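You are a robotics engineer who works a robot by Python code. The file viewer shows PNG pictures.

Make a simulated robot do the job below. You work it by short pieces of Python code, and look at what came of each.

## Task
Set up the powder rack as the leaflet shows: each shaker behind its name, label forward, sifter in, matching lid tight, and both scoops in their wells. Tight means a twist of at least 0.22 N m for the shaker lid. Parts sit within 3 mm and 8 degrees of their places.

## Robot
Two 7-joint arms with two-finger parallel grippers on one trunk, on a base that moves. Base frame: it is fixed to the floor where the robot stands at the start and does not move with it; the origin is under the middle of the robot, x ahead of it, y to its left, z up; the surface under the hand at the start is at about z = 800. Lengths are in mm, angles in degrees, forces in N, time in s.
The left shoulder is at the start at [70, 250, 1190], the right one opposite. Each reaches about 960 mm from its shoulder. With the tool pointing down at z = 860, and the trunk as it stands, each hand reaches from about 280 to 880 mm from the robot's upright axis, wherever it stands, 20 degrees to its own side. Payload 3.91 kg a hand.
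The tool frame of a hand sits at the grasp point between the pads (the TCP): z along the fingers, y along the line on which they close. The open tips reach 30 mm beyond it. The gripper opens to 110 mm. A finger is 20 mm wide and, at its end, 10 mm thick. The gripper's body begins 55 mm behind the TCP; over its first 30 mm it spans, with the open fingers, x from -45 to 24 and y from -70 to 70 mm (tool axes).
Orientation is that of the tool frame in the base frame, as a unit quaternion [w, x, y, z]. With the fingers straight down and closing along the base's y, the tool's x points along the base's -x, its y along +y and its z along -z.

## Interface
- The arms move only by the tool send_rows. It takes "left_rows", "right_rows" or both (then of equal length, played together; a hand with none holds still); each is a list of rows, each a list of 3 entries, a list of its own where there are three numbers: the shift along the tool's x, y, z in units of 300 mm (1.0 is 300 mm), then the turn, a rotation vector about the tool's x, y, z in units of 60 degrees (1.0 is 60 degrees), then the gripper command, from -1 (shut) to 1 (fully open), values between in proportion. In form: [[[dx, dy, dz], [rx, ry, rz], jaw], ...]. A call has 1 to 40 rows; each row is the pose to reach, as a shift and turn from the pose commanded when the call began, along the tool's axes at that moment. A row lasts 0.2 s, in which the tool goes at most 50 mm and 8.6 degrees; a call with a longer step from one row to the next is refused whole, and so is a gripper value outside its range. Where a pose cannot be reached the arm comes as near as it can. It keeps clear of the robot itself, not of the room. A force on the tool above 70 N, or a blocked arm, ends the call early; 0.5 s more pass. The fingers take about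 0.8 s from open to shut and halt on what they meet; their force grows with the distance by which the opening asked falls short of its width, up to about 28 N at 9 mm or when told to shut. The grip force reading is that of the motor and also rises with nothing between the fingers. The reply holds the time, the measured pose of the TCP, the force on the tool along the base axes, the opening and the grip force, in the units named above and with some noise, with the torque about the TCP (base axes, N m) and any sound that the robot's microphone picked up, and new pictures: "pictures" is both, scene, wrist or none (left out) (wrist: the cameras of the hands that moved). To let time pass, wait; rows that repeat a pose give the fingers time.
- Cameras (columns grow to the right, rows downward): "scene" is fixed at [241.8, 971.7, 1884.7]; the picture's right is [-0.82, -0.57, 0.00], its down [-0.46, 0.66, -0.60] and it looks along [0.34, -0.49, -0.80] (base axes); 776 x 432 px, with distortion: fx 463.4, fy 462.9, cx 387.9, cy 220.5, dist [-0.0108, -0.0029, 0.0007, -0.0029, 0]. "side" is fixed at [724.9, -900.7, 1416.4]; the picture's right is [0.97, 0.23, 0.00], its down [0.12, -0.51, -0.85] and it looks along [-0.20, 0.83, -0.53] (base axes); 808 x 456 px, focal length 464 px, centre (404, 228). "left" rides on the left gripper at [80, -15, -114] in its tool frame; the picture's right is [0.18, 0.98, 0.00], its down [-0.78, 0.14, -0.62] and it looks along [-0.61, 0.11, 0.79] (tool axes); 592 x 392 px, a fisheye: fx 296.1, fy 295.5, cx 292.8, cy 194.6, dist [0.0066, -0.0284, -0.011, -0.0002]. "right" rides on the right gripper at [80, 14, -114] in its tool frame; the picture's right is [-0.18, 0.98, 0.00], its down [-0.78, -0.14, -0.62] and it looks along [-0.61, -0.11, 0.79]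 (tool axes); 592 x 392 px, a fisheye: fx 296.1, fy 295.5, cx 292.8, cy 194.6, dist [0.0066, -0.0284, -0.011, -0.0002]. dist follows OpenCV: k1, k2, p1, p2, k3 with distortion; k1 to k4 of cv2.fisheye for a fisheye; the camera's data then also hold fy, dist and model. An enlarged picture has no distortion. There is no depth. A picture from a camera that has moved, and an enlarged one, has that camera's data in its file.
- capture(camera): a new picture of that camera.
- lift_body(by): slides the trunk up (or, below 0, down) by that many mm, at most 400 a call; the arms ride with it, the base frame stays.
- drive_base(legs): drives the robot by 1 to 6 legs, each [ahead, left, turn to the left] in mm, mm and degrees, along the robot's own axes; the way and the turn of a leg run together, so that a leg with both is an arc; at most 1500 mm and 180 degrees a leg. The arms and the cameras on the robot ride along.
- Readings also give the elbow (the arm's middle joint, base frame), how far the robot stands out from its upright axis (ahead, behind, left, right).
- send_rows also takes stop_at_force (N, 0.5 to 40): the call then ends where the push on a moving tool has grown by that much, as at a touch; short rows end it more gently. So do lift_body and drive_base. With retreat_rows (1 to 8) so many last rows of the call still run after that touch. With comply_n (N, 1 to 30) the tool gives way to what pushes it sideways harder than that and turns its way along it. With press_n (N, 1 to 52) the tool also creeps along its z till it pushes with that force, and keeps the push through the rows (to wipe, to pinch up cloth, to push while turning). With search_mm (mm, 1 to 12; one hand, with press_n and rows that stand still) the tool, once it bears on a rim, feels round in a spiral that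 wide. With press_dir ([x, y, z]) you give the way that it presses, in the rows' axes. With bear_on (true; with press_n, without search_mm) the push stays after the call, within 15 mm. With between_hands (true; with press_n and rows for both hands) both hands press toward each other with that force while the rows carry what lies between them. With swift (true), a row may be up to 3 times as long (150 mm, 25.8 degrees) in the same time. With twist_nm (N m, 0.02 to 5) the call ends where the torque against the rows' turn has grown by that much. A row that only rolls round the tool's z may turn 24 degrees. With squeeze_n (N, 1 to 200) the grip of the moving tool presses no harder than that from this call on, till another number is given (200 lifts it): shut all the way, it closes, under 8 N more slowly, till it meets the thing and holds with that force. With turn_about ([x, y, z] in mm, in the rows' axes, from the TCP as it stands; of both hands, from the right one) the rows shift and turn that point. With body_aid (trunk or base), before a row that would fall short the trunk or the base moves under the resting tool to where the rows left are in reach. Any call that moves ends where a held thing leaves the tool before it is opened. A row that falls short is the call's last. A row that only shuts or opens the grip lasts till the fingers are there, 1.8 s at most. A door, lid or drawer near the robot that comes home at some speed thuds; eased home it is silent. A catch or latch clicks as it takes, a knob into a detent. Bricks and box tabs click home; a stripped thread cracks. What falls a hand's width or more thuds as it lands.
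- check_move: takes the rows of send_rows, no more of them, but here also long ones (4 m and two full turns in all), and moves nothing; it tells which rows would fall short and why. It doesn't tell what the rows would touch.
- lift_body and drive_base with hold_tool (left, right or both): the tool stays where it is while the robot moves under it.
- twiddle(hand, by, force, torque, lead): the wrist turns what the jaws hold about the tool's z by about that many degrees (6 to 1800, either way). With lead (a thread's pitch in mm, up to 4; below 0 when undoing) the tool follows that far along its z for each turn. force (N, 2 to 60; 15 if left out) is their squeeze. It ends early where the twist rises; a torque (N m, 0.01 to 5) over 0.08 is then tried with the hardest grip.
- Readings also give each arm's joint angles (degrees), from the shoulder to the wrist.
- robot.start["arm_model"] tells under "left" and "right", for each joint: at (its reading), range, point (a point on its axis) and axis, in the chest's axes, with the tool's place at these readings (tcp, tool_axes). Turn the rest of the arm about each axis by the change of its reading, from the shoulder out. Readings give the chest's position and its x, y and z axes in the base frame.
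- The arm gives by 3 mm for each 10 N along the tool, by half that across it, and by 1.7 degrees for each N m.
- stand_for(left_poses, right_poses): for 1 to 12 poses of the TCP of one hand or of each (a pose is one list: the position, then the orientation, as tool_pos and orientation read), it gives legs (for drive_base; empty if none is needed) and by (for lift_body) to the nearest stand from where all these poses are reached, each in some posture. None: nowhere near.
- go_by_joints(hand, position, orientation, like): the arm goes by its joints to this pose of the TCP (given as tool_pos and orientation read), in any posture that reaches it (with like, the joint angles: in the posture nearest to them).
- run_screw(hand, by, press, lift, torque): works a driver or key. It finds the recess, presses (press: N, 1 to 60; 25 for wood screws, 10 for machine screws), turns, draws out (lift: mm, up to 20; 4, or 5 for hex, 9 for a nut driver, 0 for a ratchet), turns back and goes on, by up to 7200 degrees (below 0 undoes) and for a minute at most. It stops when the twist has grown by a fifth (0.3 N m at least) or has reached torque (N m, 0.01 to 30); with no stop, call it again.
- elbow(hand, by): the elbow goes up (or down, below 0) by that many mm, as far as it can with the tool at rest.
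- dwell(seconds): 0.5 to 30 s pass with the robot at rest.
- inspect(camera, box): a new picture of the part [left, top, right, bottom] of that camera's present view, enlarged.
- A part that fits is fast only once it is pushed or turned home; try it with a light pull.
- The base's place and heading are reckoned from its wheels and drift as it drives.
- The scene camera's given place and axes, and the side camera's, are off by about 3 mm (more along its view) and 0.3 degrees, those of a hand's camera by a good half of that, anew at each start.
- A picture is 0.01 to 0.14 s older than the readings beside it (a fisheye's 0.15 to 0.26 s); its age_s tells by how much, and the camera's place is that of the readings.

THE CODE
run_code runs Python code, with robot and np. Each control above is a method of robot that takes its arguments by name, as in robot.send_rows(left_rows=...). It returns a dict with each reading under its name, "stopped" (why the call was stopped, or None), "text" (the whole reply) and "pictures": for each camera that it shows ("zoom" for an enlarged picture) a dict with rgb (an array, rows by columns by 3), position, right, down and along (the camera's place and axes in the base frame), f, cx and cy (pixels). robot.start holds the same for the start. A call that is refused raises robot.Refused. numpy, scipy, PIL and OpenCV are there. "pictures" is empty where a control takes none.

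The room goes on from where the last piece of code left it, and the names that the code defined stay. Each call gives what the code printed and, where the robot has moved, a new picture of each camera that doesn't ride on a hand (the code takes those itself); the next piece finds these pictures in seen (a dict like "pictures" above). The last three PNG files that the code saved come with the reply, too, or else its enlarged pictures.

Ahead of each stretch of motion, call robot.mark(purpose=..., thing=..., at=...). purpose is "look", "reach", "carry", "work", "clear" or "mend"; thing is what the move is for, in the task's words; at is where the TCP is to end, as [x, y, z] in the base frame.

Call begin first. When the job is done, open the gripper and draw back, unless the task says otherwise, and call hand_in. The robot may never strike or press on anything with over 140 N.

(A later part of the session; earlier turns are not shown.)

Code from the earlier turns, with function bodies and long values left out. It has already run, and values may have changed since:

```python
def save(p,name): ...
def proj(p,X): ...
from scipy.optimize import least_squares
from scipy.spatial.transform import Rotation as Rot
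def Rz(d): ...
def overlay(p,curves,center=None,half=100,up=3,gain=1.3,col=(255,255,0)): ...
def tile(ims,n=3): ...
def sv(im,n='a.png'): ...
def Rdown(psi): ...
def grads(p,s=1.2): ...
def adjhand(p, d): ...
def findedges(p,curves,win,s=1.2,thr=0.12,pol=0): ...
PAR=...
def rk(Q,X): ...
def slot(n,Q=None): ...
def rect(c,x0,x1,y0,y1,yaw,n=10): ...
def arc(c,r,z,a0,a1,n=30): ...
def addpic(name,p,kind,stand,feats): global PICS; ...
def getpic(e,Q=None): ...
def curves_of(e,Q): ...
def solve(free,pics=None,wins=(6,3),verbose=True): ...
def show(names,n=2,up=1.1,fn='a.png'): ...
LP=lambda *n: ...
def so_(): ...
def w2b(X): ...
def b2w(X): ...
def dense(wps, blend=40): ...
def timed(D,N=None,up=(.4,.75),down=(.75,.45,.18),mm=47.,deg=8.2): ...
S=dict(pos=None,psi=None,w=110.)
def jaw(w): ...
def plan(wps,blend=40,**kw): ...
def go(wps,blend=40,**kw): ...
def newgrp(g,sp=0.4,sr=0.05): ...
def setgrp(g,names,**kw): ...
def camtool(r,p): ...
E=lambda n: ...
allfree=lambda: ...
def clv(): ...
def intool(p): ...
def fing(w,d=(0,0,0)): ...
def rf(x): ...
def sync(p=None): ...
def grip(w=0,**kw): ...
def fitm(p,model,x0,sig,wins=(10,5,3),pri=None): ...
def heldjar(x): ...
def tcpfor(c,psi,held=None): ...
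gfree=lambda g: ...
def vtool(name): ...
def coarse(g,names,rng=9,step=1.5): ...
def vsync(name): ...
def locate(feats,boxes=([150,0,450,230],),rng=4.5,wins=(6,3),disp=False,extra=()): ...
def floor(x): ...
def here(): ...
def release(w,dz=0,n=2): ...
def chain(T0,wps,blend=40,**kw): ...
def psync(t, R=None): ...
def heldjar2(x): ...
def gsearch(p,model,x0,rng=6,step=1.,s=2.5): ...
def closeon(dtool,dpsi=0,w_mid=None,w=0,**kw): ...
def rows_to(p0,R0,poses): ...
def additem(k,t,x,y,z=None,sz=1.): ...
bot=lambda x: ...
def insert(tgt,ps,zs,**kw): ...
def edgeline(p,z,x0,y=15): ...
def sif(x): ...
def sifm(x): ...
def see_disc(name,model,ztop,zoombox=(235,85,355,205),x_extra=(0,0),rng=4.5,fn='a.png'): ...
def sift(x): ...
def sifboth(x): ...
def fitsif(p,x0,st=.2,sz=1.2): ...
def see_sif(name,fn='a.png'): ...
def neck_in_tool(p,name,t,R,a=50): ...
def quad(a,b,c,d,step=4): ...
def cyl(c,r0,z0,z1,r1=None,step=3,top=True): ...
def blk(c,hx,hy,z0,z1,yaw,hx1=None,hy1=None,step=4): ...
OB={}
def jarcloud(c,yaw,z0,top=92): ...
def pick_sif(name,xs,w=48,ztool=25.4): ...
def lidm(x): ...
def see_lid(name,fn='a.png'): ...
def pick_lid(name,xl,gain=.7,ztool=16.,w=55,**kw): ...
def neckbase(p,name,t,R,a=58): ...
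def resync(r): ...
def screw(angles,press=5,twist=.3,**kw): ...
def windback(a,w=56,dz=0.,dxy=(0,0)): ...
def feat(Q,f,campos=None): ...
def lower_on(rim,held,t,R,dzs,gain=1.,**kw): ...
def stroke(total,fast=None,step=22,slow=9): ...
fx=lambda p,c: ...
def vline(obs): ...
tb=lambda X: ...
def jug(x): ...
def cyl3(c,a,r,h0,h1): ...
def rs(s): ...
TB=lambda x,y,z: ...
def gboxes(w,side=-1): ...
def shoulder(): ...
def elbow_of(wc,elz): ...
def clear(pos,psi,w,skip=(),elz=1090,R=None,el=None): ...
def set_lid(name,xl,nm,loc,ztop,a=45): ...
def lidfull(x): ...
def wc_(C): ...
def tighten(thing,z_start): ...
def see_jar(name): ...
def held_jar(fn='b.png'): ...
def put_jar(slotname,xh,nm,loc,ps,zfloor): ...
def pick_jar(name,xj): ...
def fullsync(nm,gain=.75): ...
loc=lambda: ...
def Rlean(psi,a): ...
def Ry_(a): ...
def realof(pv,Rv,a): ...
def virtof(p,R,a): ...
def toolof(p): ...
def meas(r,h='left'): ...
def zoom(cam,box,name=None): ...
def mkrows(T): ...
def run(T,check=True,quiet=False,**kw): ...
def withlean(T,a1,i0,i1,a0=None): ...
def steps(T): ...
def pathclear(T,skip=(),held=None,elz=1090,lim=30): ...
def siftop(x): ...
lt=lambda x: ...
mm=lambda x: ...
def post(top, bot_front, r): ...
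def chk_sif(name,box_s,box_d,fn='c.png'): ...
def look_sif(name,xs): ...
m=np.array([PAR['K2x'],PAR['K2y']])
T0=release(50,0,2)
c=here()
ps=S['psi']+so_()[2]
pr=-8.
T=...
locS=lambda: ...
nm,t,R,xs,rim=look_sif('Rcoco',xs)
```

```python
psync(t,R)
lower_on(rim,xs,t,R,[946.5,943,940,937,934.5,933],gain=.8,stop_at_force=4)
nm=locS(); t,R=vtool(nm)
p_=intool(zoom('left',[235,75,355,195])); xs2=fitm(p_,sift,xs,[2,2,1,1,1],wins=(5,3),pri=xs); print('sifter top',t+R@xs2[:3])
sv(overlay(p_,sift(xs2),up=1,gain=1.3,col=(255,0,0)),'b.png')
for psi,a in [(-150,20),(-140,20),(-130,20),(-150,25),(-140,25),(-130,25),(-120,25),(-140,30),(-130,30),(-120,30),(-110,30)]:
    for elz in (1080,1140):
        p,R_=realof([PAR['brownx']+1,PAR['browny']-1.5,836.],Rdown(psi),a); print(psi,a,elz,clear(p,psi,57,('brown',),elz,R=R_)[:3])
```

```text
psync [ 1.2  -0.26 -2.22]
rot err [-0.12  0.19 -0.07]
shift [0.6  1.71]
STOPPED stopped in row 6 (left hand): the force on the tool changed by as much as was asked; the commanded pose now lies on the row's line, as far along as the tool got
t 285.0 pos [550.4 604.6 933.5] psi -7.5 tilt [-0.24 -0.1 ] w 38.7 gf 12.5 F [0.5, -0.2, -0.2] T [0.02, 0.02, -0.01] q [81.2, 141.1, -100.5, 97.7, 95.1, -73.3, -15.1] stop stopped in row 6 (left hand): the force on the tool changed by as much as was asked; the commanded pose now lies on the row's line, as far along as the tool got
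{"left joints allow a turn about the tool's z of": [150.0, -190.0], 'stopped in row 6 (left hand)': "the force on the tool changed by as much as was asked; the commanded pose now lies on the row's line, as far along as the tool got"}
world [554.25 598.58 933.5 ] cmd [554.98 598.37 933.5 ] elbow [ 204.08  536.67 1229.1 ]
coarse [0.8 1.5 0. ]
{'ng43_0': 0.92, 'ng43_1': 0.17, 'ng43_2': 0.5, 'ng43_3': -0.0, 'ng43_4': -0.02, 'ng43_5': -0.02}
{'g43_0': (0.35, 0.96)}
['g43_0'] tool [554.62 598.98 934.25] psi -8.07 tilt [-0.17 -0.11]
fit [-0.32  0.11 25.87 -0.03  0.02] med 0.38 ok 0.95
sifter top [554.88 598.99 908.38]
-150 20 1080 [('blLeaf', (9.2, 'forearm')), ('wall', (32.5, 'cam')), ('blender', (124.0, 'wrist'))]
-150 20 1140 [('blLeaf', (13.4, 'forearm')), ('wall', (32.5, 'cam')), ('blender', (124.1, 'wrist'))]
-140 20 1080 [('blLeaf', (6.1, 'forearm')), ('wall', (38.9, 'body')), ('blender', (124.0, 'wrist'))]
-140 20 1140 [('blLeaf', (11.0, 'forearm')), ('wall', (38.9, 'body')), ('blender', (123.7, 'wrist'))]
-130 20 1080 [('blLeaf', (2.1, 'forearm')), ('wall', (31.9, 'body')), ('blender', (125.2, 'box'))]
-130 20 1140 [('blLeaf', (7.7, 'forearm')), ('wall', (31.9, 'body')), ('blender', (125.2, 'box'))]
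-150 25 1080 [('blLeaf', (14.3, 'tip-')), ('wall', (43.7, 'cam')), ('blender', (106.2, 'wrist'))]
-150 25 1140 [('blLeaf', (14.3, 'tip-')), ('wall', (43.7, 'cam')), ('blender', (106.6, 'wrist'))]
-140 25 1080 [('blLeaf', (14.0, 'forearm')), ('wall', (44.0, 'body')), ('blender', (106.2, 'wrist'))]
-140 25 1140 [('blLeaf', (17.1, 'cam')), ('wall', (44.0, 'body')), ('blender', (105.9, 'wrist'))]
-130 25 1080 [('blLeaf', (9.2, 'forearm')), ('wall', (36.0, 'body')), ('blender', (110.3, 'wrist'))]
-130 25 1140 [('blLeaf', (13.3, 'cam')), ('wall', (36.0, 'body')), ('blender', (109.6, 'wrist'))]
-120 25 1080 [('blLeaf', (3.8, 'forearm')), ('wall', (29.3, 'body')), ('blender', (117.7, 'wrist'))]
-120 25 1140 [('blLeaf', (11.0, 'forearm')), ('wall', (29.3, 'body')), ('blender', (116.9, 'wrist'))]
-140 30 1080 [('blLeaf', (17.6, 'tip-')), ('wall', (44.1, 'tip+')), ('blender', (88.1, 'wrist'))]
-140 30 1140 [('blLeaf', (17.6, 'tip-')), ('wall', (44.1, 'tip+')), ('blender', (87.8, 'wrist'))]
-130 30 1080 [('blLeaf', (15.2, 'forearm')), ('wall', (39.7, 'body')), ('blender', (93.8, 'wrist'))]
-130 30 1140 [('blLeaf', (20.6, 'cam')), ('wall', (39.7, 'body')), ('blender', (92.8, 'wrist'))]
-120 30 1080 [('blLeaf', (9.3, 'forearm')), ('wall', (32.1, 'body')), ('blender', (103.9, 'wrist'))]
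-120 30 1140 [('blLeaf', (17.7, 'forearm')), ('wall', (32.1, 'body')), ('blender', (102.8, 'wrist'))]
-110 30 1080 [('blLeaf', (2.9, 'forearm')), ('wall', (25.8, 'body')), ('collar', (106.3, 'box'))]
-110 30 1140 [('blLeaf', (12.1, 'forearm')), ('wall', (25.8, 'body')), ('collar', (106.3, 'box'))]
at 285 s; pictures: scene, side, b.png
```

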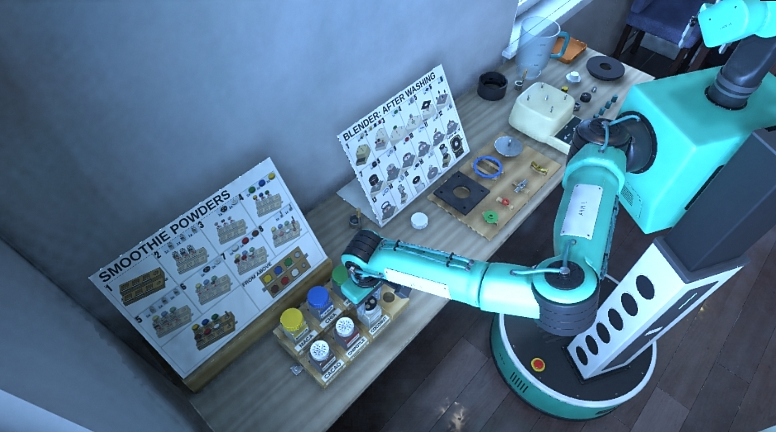

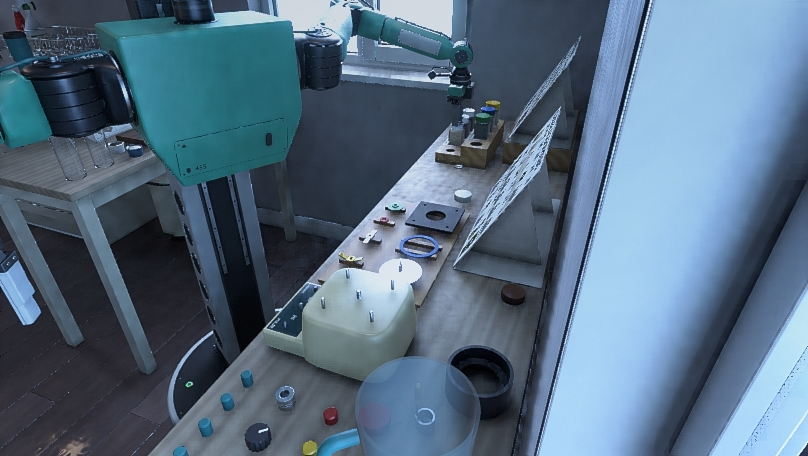

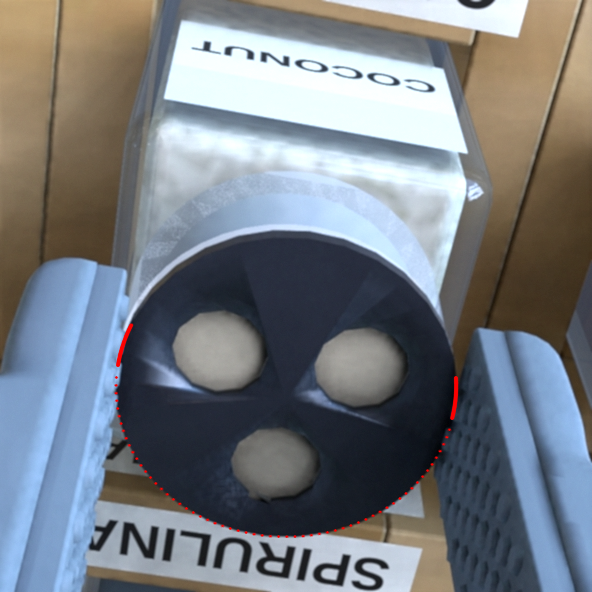

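```python
fullsync(nm); c=here(); ps=S['psi']+so_()[2]; print(c,ps); assert abs(c[2]-934.25)<1
m=np.array([PAR['brownx'],PAR['browny']]); print(m)
T0=release(50,0,2); pb=-143
T=chain(T0,[[c[0],c[1],972,ps,50,.8],[c[0]-2,c[1]-60,985,ps-5,54],[560,150,985,-85,60],[615,-150,950,-138,62],[m[0]-38,m[1]-30,880,pb,62],[m[0]-5,m[1]-4,864,pb,62,.6]],blend=[20,40,150,70,20])
T=withlean(T,28,6,len(T)-8); steps(T)
for elz in (1050,1120): pathclear(T[2:],skip=('Rcoco',),elz=elz)
print(robot.check_move(left_rows=mkrows(T))['text'][:400])
for elz in (1050,1120):
    for z in (864,850,838):
        p,R_=realof([*m,z],Rdown(pb),28); print(elz,z,clear(p,pb,56,('brown',),elz,R=R_)[:2])
```

```text
fullsync [-0.36  0.61  0.75] [-0.11  0.17 -0.07]
[554.62 598.98 934.25] -8.051706335240675
[ 772.42 -135.89]
rows 27 max step 47.2 mm 8.8 deg
clearance [('blLeaf', (12.9, 'cam', [767.0, -140.0, 864.0, -143.0])), ('brown', (13.8, 'tip-', [767.0, -140.0, 864.0, -143.0]))]
clearance [('blLeaf', (12.9, 'cam', [767.0, -140.0, 864.0, -143.0])), ('brown', (13.8, 'tip-', [767.0, -140.0, 864.0, -143.0]))]
every row is in reach
1050 864 [('blLeaf', (10.3, 'cam')), ('wall', (46.6, 'tip+'))]
1050 850 [('blLeaf', (13.1, 'cam')), ('wall', (46.8, 'tip+'))]
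1050 838 [('blLeaf', (15.7, 'cam')), ('wall', (46.7, 'tip+'))]
1120 864 [('blLeaf', (10.3, 'cam')), ('wall', (46.6, 'tip+'))]
1120 850 [('blLeaf', (13.1, 'cam')), ('wall', (46.8, 'tip+'))]
1120 838 [('blLeaf', (15.7, 'cam')), ('wall', (46.7, 'tip+'))]
at 285 s; pictures: scene, side
```

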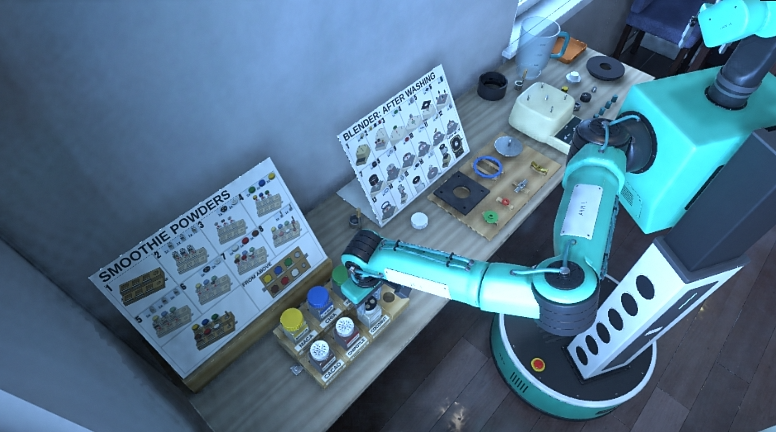

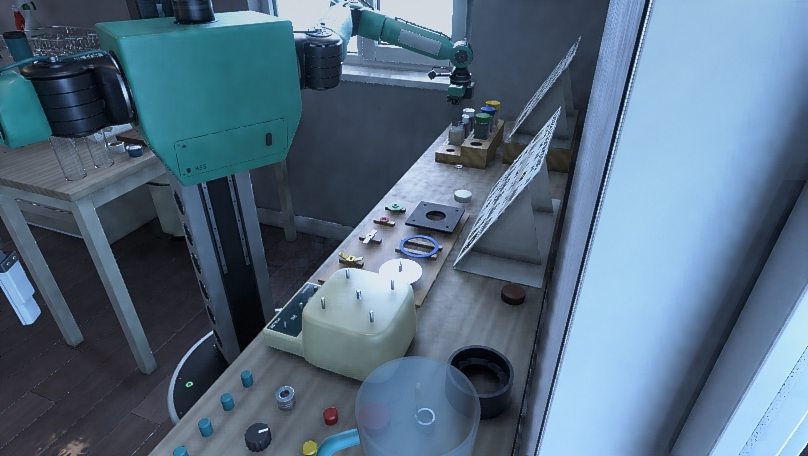

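```python
keep=OB['blLeaf']; OB['blLeaf']=keep[keep[:,2]>815]; OB['blBase']=keep[keep[:,2]<=815]
for a in (24,27,30,33):
  for psi in (-150,-158,-166,-174):
    o=[]
    for z,elz in ((860,1100),(838,1080)):
        p,R_=realof([*m,z],Rdown(psi),a); o.append(clear(p,psi,55,('brown',),elz,R=R_)[:2])
    print(a,psi,o)
```

```text
24 -150 [[('blLeaf', (11.5, 'cam')), ('blBase', (31.6, 'tip-'))], [('blBase', (14.8, 'tip-')), ('blLeaf', (17.3, 'forearm'))]]
24 -158 [[('blLeaf', (10.7, 'body')), ('blBase', (29.6, 'tip-'))], [('blBase', (13.4, 'tip-')), ('blLeaf', (13.5, 'body'))]]
24 -166 [[('blLeaf', (5.1, 'body')), ('blBase', (27.7, 'tip-'))], [('blLeaf', (8.8, 'body')), ('blBase', (12.6, 'tip-'))]]
24 -174 [[('blLeaf', (0.0, 'body')), ('blBase', (26.1, 'tip-'))], [('blLeaf', (3.6, 'body')), ('blBase', (12.1, 'tip-'))]]
27 -150 [[('blLeaf', (10.7, 'cam')), ('blBase', (31.5, 'tip-'))], [('blBase', (15.2, 'tip-')), ('blLeaf', (17.7, 'cam'))]]
27 -158 [[('blLeaf', (12.6, 'body')), ('blBase', (29.2, 'tip-'))], [('blBase', (13.7, 'tip-')), ('blLeaf', (15.5, 'body'))]]
27 -166 [[('blLeaf', (6.3, 'body')), ('blBase', (27.3, 'tip-'))], [('blLeaf', (8.8, 'body')), ('blBase', (12.8, 'tip-'))]]
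27 -174 [[('blLeaf', (0.3, 'body')), ('blBase', (25.8, 'tip-'))], [('blLeaf', (3.4, 'body')), ('blBase', (12.1, 'tip-'))]]
30 -150 [[('blLeaf', (13.8, 'cam')), ('blBase', (31.3, 'tip-'))], [('blBase', (15.5, 'tip-')), ('blLeaf', (17.7, 'cam'))]]
30 -158 [[('blLeaf', (14.1, 'cam')), ('blBase', (28.7, 'tip-'))], [('blBase', (14.1, 'tip-')), ('blLeaf', (17.5, 'body'))]]
30 -166 [[('blLeaf', (7.9, 'body')), ('blBase', (26.9, 'tip-'))], [('blLeaf', (9.9, 'body')), ('blBase', (13.1, 'tip-'))]]
30 -174 [[('blLeaf', (0.9, 'body')), ('blBase', (25.5, 'tip-'))], [('blLeaf', (3.2, 'body')), ('blBase', (12.2, 'tip-'))]]
33 -150 [[('blLeaf', (16.6, 'cam')), ('blBase', (30.8, 'tip-'))], [('blBase', (15.9, 'tip-')), ('blLeaf', (20.8, 'cam'))]]
33 -158 [[('blLeaf', (15.8, 'body')), ('blBase', (28.3, 'tip-'))], [('blBase', (14.3, 'tip-')), ('blLeaf', (19.1, 'body'))]]
33 -166 [[('blLeaf', (8.9, 'body')), ('blBase', (26.5, 'tip-'))], [('blLeaf', (11.5, 'body')), ('blBase', (13.3, 'tip-'))]]
33 -174 [[('blLeaf', (2.0, 'body')), ('blBase', (25.2, 'tip-'))], [('blLeaf', (3.4, 'body')), ('blBase', (12.2, 'tip-'))]]
at 285 s; pictures: none, as the robot has not moved
```

```python
pb=-152; xv=Rdown(pb)[:2,0]
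T=chain(T0,[[c[0],c[1],972,ps,50,.8],[c[0]-2,c[1]-60,985,ps-5,54],[560,150,985,-85,60],[612,-150,945,-142,62],[m[0]-45,m[1]-32,878,pb,62],[*(m-9*xv),861,pb,62,.6]],blend=[20,40,150,70,20],deg=7.6)
T=withlean(T,30,5,len(T)-7); steps(T)
assert pathclear(T[2:],skip=('Rcoco',),elz=1060)>10
robot.mark(purpose='reach',thing='brown lid',at=list(w2b(np.array([*m,838.]))))
run(T)
zz=zoom('left',[225,70,365,210]); p=intool(zz); t,R=toolof(zz); t=b2w(t); R=Rz(so_()[2])@R
x0=R.T@(np.array([*m,PAR['zC']])-t); print('expect',x0,p['position'])
lt=lambda x:[arc(x,23.5,x[2]+.6,0,355,90)]
xl=fitm(p,lt,gsearch(p,lt,x0,6,.75),[2,2,.5],wins=(9,5,3),pri=x0)
sv(tile([overlay(p,lt(xl),up=1,gain=2.2,col=(255,0,0)),zoom('left',[100,0,490,390])['rgb']],2),'a.png')
save(zoom('side',[440,130,600,330]),'b.png')
```

```text
rows 29 max step 45.9 mm 7.9 deg
clearance [('brown', (12.4, 'tip-', [764.0, -140.0, 861.0, -152.0])), ('blLeaf', (16.4, 'cam', [764.0, -140.0, 861.0, -152.0]))]
t 291.5 pos [ 771.34 -133.09  862.78] psi -151.2 tilt [-0.08 -0.05] w 61.1 gf 0.0 F [-0.3, 0.0, 0.2] T [0.01, -0.01, -0.03] q [93.1, 40.0, -118.8, 97.0, 63.9, -81.2, -49.4] stop None
{"left joints allow a turn about the tool's z of": [130.0, -300.0]}
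world [ 769.72 -140.73  862.78] cmd [ 764.47 -140.12  861.  ] elbow [ 679.16  139.74 1193.3 ]
expect [ 5.78  0.09 42.59] [  -1.3   -14.36 -133.78]
fit [ 7.84  0.35 41.7 ] med 0.76 ok 0.99
at 292 s; pictures: scene, side, a.png, b.png
```

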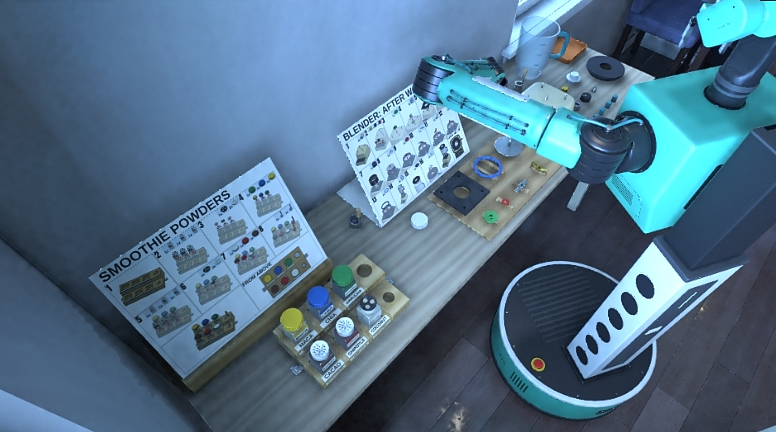

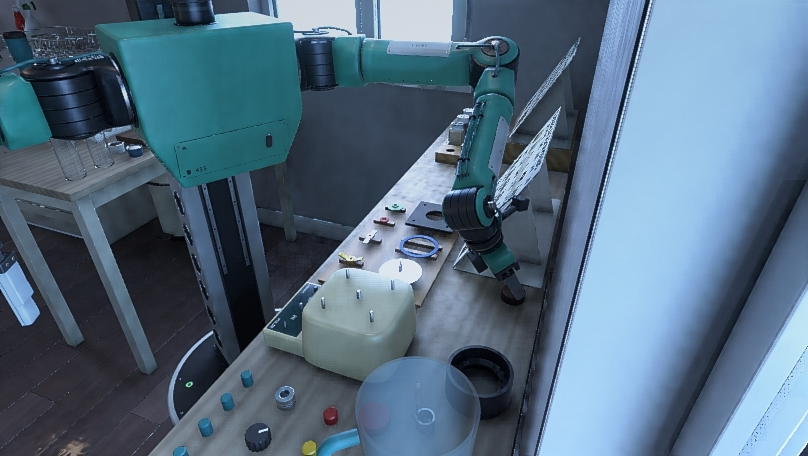

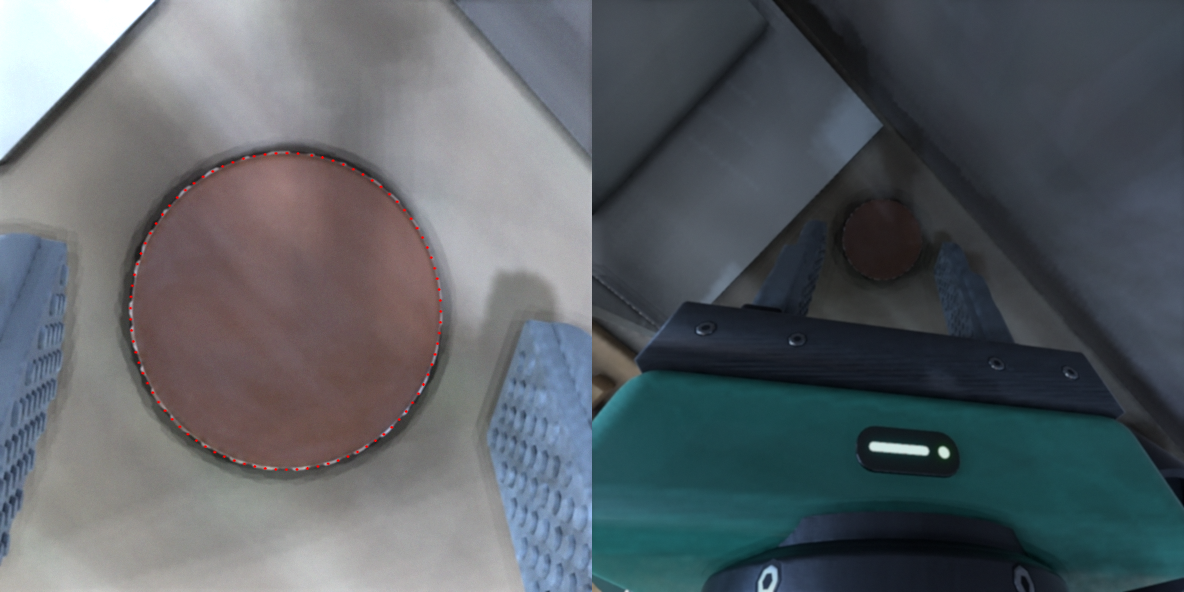

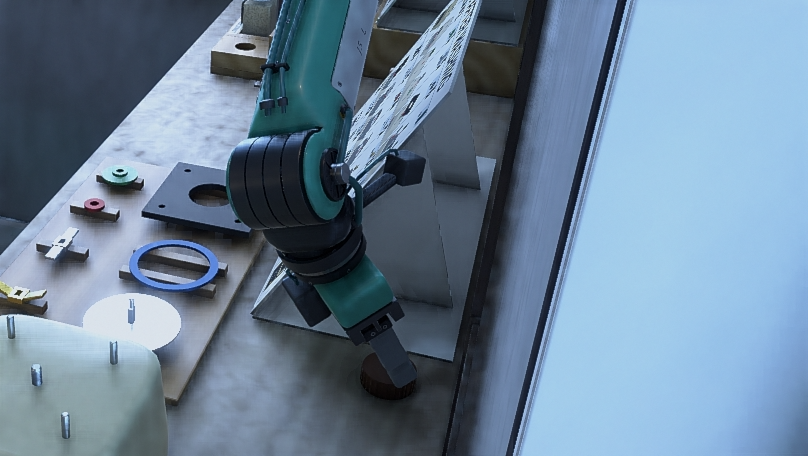

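```python
xl[2]=42.8
ps=S['psi']+so_()[2]; m3=np.array([*m,PAR['zC']])
psync(m3-Rdown(ps)@xl[:3]); c=here(); g=c+Rdown(ps)@[xl[0]+.3,xl[1],xl[2]-19.3]
mid=c+(g-c)*[.7,.7,.5]; mid2=c+(g-c)*[1,1,.88]
run([[*mid,ps,60],[*mid2,ps,57],[*g,ps,55],[*g,ps,0]],check=False,squeeze_n=14)
p_=intool(zoom('left',[225,80,365,220])); x0=np.array([-.3,0,19.3])
lt=lambda x:[arc(x,23.6,x[2]+.6,0,355,90)]
xl=fitm(p_,lt,gsearch(p_,lt,x0,3,.75),[2,2,1],wins=(9,5,3),pri=x0); sv(overlay(p_,lt(xl),up=1.1,gain=2,col=(255,0,0)),'b.png')
chk_sif('Rcoco',[330,275,405,345],[440,90,510,150])
```

```text
psync [0.86 0.85 0.48]
t 293.1 pos [ 778.21 -127.46  838.23] psi -151.1 tilt [ 0.2  -0.13] w 46.8 gf 12.6 F [0.7, 0.2, 1.1] T [0.0, 0.0, 0.03] q [90.9, 39.9, -119.2, 95.0, 62.1, -79.2, -49.3] stop None
{"left joints allow a turn about the tool's z of": [130.0, -300.0]}
world [ 776.64 -135.15  838.23] cmd [ 772.68 -135.75  837.98] elbow [ 676.46  140.46 1181.5 ]
fit [-0.87 -0.16 18.86] med 0.96 ok 0.98
fit [555.05 598.8  906.87] med 0.32 ok 0.90
fit [555.03 598.8  906.47] med 0.14 ok 0.93
at 293 s; pictures: scene, side, b.png, c.png
```

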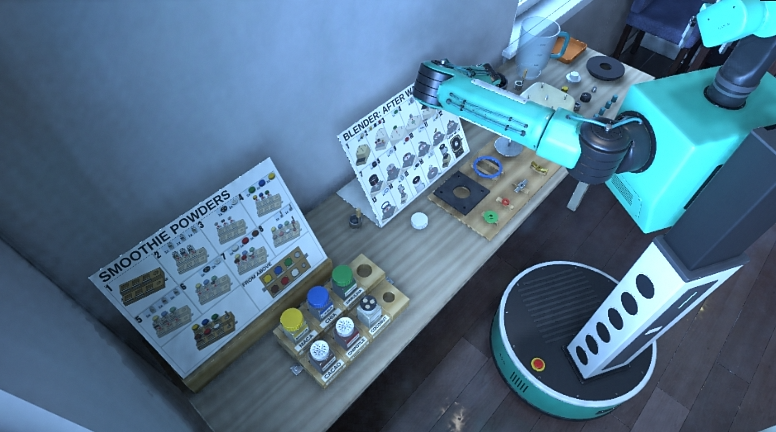

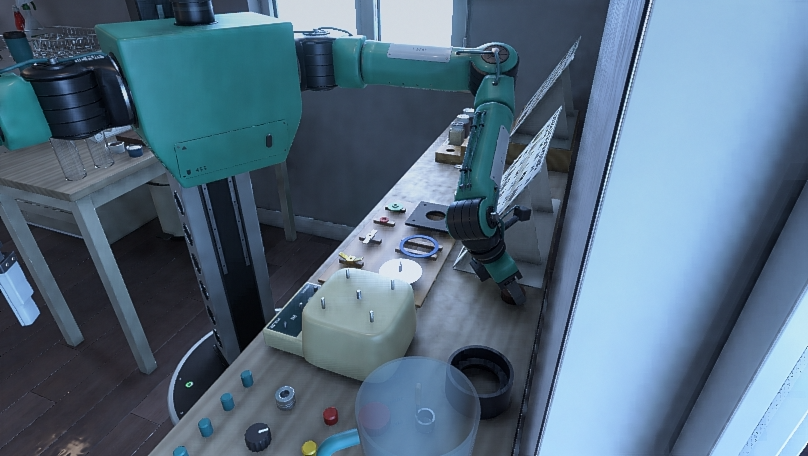

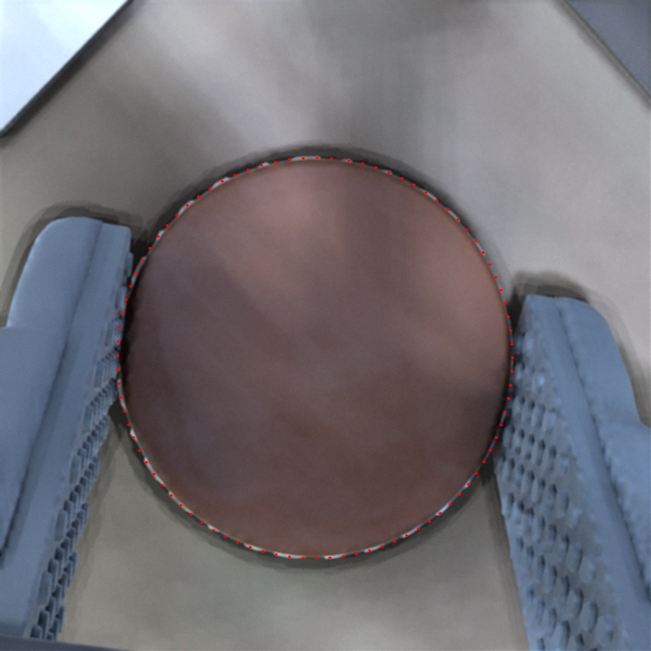

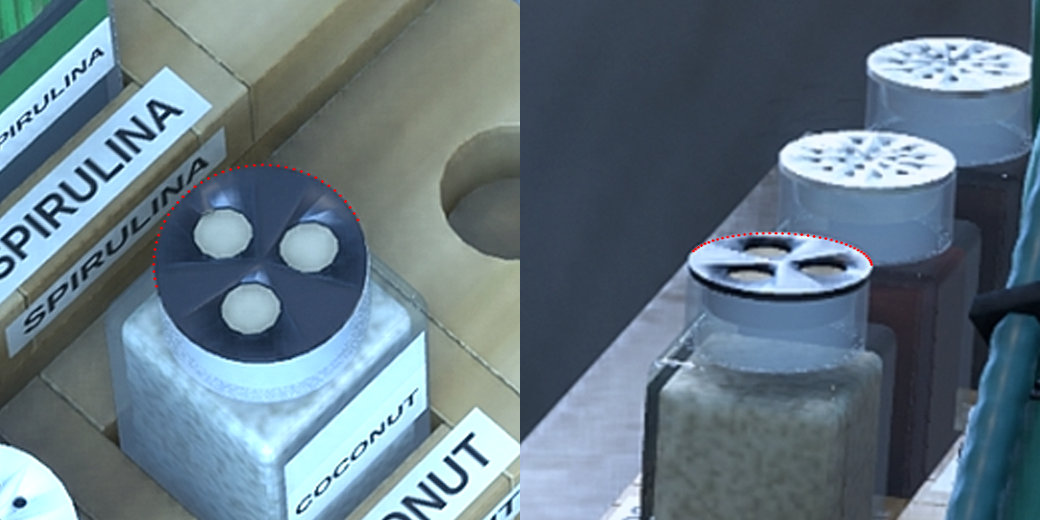

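```python
OB.pop('brown'); c=here(); ps=S['psi']+so_()[2]; pr=-8.; xl[2]=19.3
HELD=np.array([xl[0],xl[1],0]); t=np.array(tcpfor([PAR['Rcacaox'],PAR['Rcacaoy']],pr))-[1,0]
T=plan([[c[0]-6,c[1]-4,858,ps,0,.6],[c[0]-45,c[1]-32,880,ps,0],[612,-150,945,-142,0],[560,150,985,-85,0],[t[0]-25,t[1]-70,990,-14,0],[*t,982,pr,0,.8],[*t,956,pr,0,.6]],blend=[10,20,70,120,40,12])
steps(T); assert pathclear(T,held=(47,24,38),skip=('Rcacao',),elz=1100)>10
p,R_=realof([*t,935],Rdown(pr),30); print(clear(p,pr,60,('Rcacao',),1200,R=R_)[:3])
robot.mark(purpose='carry',thing='brown lid',at=list(w2b(np.array([*t,935.]))))
run(T)
def sifm(x): return [arc(x,19.9,x[2],0,355,60)]
additem('Schip','S',565.0,673.8,906.6)
locS=lambda: locate(['L_cacao','L_chip','ELf','ELl'],boxes=([160,40,350,200],),rng=7.5)
def look_lid_lean(xl):
    nm=locS(); t,R=vtool(nm)
    p_=intool(zoom('left',[225,70,365,210])); x=fitm(p_,lt,xl,[2,2,.3],wins=(5,3),pri=xl)
    rim=R.T@(np.array([PAR['Rcacaox'],PAR['Rcacaoy'],905])-t); print('rim',rim,'lid',x); e=E(nm)
    sv(tile([overlay(getpic(e),curves_of(e,PAR)+sifm([565.0,673.8,906.6]),up=1,gain=1.1,col=(255,0,0)),overlay(p_,lt(x)+sifm(rim-[0,0,1.6]),up=1,gain=1.5,col=(255,0,0))],2),'a.png')
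    return nm,t,R,x,rim
nm,t,R,xl,rim=look_lid_lean(xl)
```

```text
rows 29 max step 47.2 mm 8.0 deg
clearance [('blLeaf', (20.2, 'cam', [761.0, -144.0, 857.0, -152.0])), ('Rchip', (26.4, 'tip-', [574.0, 749.0, 956.0, -8.0]))]
[('Rchip', (15.1, 'tip-')), ('Rmaca', (18.8, 'box')), ('Rchia', (23.7, 'body'))]
t 300.6 pos [567.51 754.45 954.49] psi -7.4 tilt [ 0.02 -0.21] w 46.8 gf 13.4 F [-0.4, 0.5, 0.2] T [0.04, -0.01, 0.02] q [72.5, 114.9, -105.2, 49.6, 98.0, -95.2, -38.6] stop None
{"left joints allow a turn about the tool's z of": [130.0, -210.0]}
world [572.46 748.3  954.49] cmd [574.26 749.08 956.  ] elbow [ 389.51  526.49 1221.4 ]
coarse [0.5 3.  0. ]
{'ng44_0': 1.77, 'ng44_1': -0.45, 'ng44_2': -0.92, 'ng44_3': -0.02, 'ng44_4': -0.05, 'ng44_5': 0.01}
{'g44_0': (0.31, 0.67)}
['g44_0'] tool [572.41 747.42 954.03] psi -7.96 tilt [ 0.09 -0.24]
fit [-0.76 -0.04 19.87] med 0.59 ok 0.92
rim [-3.36  2.07 49.03] lid [-0.76 -0.04 19.87]
at 301 s; pictures: scene, side, a.png
```

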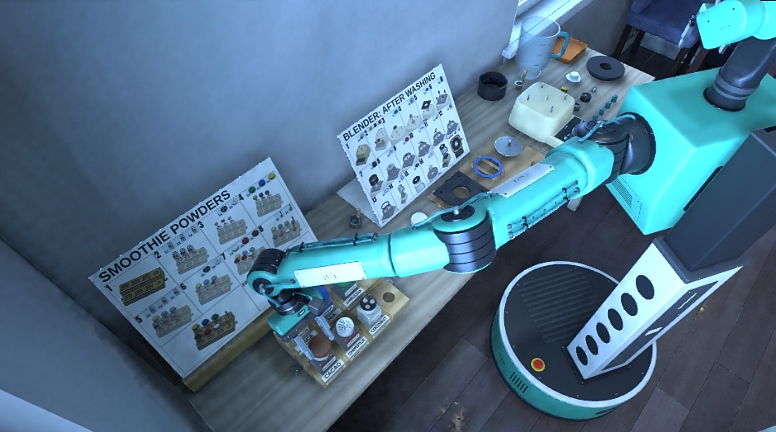

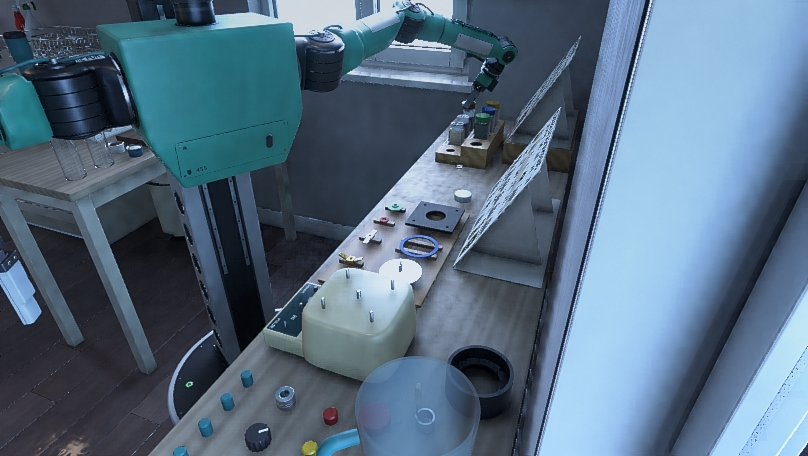

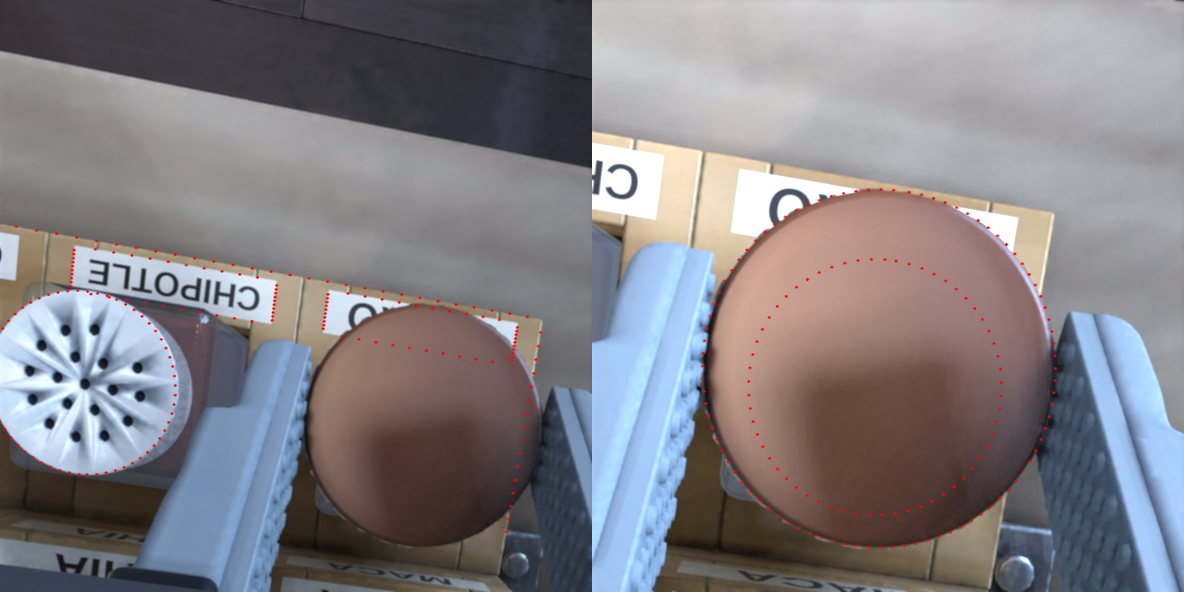

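```python
def lid_two(name,L0,box_s,box_d,fn='a.png',show_=True):
    a=fx(zoom('scene',box_s),'s'); b=fx(zoom('side',box_d),'d')
    az=lambda p,c:np.degrees(np.arctan2(c[1]-p['position'][1],c[0]-p['position'][0]))
    def mod(p,x):
        k=az(p,x); Rr=Rot.from_rotvec(np.radians([x[3],x[4],0])).as_matrix()
        cs=[arc([0,0],23.35,-.4,k-40,k+40,30),arc([0,0],23.7,-17.7,k+135,k+225,30)]
        return [C@Rr.T+x[:3] for C in cs]
    x=np.r_[L0,0,0]; x0=x.copy(); sig=np.array([1.5,1.5,1.5,.7,.7])
    for p in (a,b): grads(p,1.2)
    for win in (6,4,3):
        eds=[findedges(p,mod(p,x),win) for p in (a,b)]
        def res(y):
            r=[(y-x0)/sig]
            for p,ed in zip((a,b),eds):
                ok=np.concatenate([e[0] for e in ed]); tg=np.vstack([e[1] for e in ed]); n=np.vstack([e[2] for e in ed])
                d=((proj(p,np.vstack(mod(p,y)))-tg)*n).sum(1)[ok]; r.append(np.sign(d)*np.sqrt(np.log1p((d/1.5)**2))*.7)
            return np.concatenate(r)
        x=least_squares(res,x,x_scale=sig).x
    print('lid',x,'from',L0)
    N=np.array([PAR[name+'x'],PAR[name+'y'],905.]); nk=lambda p:[arc(N,19.95,888,az(p,N)+110,az(p,N)+250,30),arc(N,19.95,906.6,az(p,N)+110,az(p,N)+250,30)]
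    if show_: sv(tile([overlay(p,mod(p,x)+nk(p),center=N+[0,0,10],half=150,up=2,gain=1.3,col=(255,0,0)) for p in (a,b)],2),fn)
    return x
L0=t+R@xl
lid_two('Rcacao',L0,[285,315,360,385],[435,80,505,150])
```

```text
lid [573.06 747.03 933.89   0.09   0.05] from [573.19 747.19 934.16]
at 301 s; pictures: a.png
```

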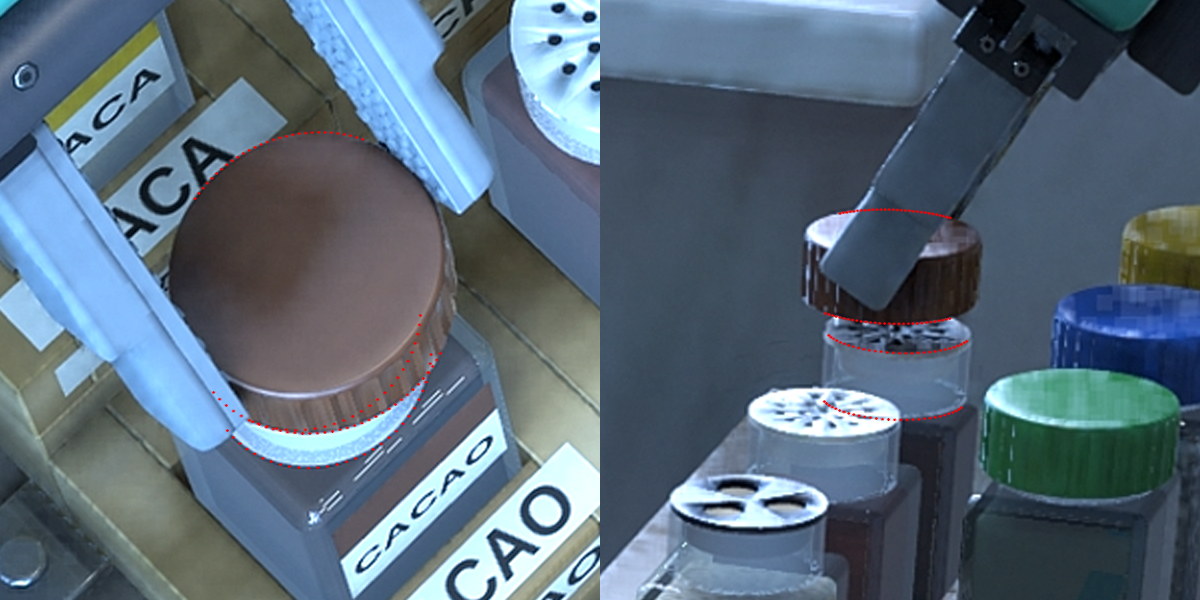

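```python
psync(t,R); N=np.array([576.0,748.72]); Lw=np.array([573.12,747.1])
c=here(); ps=S['psi']+so_()[2]
insert(c[:2]+.85*(N-Lw),ps,[952,950,948.7])
nm,t,R,xl,rim=look_lid_lean(xl); L0=t+R@xl
xw=lid_two('Rcacao',L0,[285,315,360,385],[435,80,505,150])
```

```text
psync [-1.85 -1.67 -1.97]
rot err [-0.24 -0.09  0.04]
t 301.6 pos [569.9  753.65 951.57] psi -7.4 tilt [ 0.13 -0.22] w 46.8 gf 13.7 F [-0.4, 1.0, 0.5] T [-0.01, 0.01, 0.0] q [73.1, 114.2, -106.3, 48.7, 98.3, -94.8, -38.8] stop None
{"left joints allow a turn about the tool's z of": [130.0, -210.0]}
world [574.85 747.48 951.57] cmd [574.86 748.79 948.7 ] elbow [ 390.5   524.69 1221.3 ]
coarse [0.59 1.5  0.  ]
{'ng45_0': 1.58, 'ng45_1': 0.25, 'ng45_2': -0.5, 'ng45_3': 0.01, 'ng45_4': -0.05, 'ng45_5': -0.01}
{'g45_0': (0.28, 0.68)}
['g45_0'] tool [574.61 748.49 949.75] psi -7.89 tilt [ 0.09 -0.2 ]
fit [-0.77 -0.02 20.14] med 0.35 ok 0.91
rim [-1.34  0.66 44.75] lid [-0.77 -0.02 20.14]
lid [575.35 747.59 929.45   0.08   0.12] from [575.4  748.29 929.62]
at 302 s; pictures: scene, side, a.png
```

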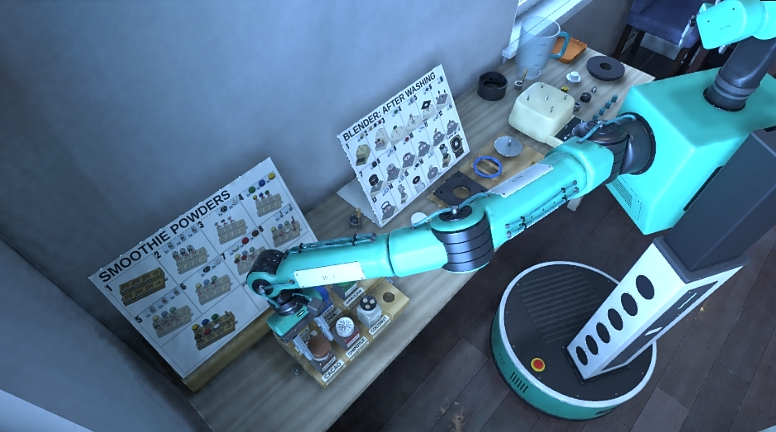

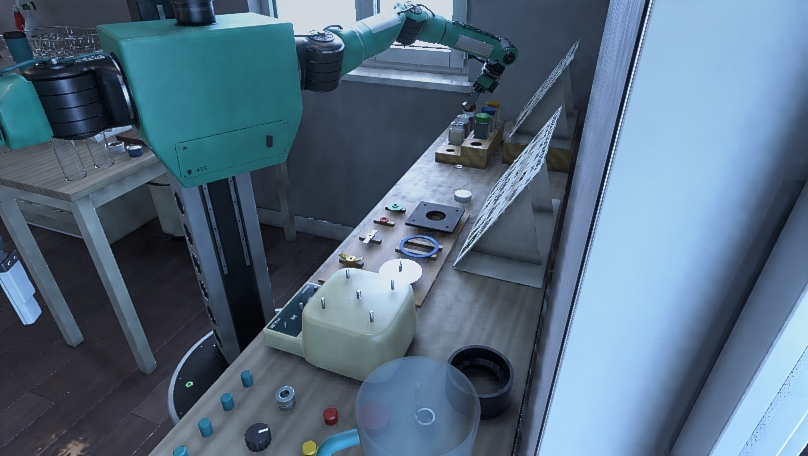

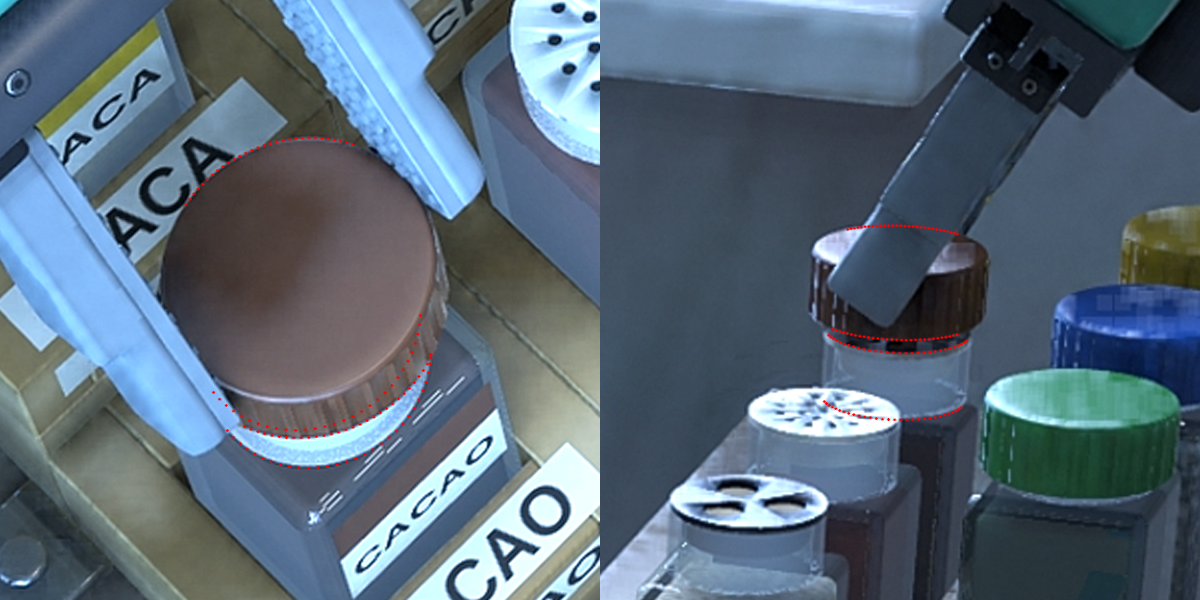

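```python
psync(t,R); c=here()
insert(c[:2]+np.array([.55,.7]),ps,[947.5,944.5,941.5,938.5,936,934],stop_at_force=4)
nm,t,R,xl,rim=look_lid_lean(xl); L0=t+R@xl
xw=lid_two('Rcacao',L0,[285,315,360,385],[435,80,505,150])
```

```text
psync [-0.25 -0.3   1.05]
rot err [-0.2  -0.09  0.11]
STOPPED stopped in row 6 (left hand): the force on the tool changed by as much as was asked; the commanded pose now lies on the row's line, as far along as the tool got
t 303.5 pos [570.91 755.85 936.39] psi -7.4 tilt [ 0.02 -0.21] w 46.8 gf 12.7 F [0.4, -0.7, -0.3] T [-0.03, 0.01, 0.01] q [74.9, 113.0, -109.6, 47.2, 99.1, -93.5, -39.3] stop stopped in row 6 (left hand): the force on the tool changed by as much as was asked; the commanded pose now lies on the row's line, as far along as the tool got
{"left joints allow a turn about the tool's z of": [130.0, -210.0], 'stopped in row 6 (left hand)': "the force on the tool changed by as much as was asked; the commanded pose now lies on the row's line, as far along as the tool got"}
world [575.87 749.67 936.39] cmd [575.16 749.19 936.39] elbow [ 398.58  522.03 1212.9 ]
coarse [0.58 1.5  0.  ]
{'ng46_0': 0.93, 'ng46_1': -0.3, 'ng46_2': -0.63, 'ng46_3': -0.01, 'ng46_4': -0.02, 'ng46_5': -0.02}
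{'g46_0': (0.26, 0.7)}
['g46_0'] tool [575.29 749.65 935.7 ] psi -7.90 tilt [ 0.05 -0.32]
fit [-0.76 -0.02 20.21] med 0.29 ok 0.96
rim [-0.87 -0.57 30.71] lid [-0.76 -0.02 20.21]
lid [576.01 749.31 915.58  -0.04   0.01] from [576.06 749.41 915.49]
at 303 s; pictures: scene, side, a.png
```

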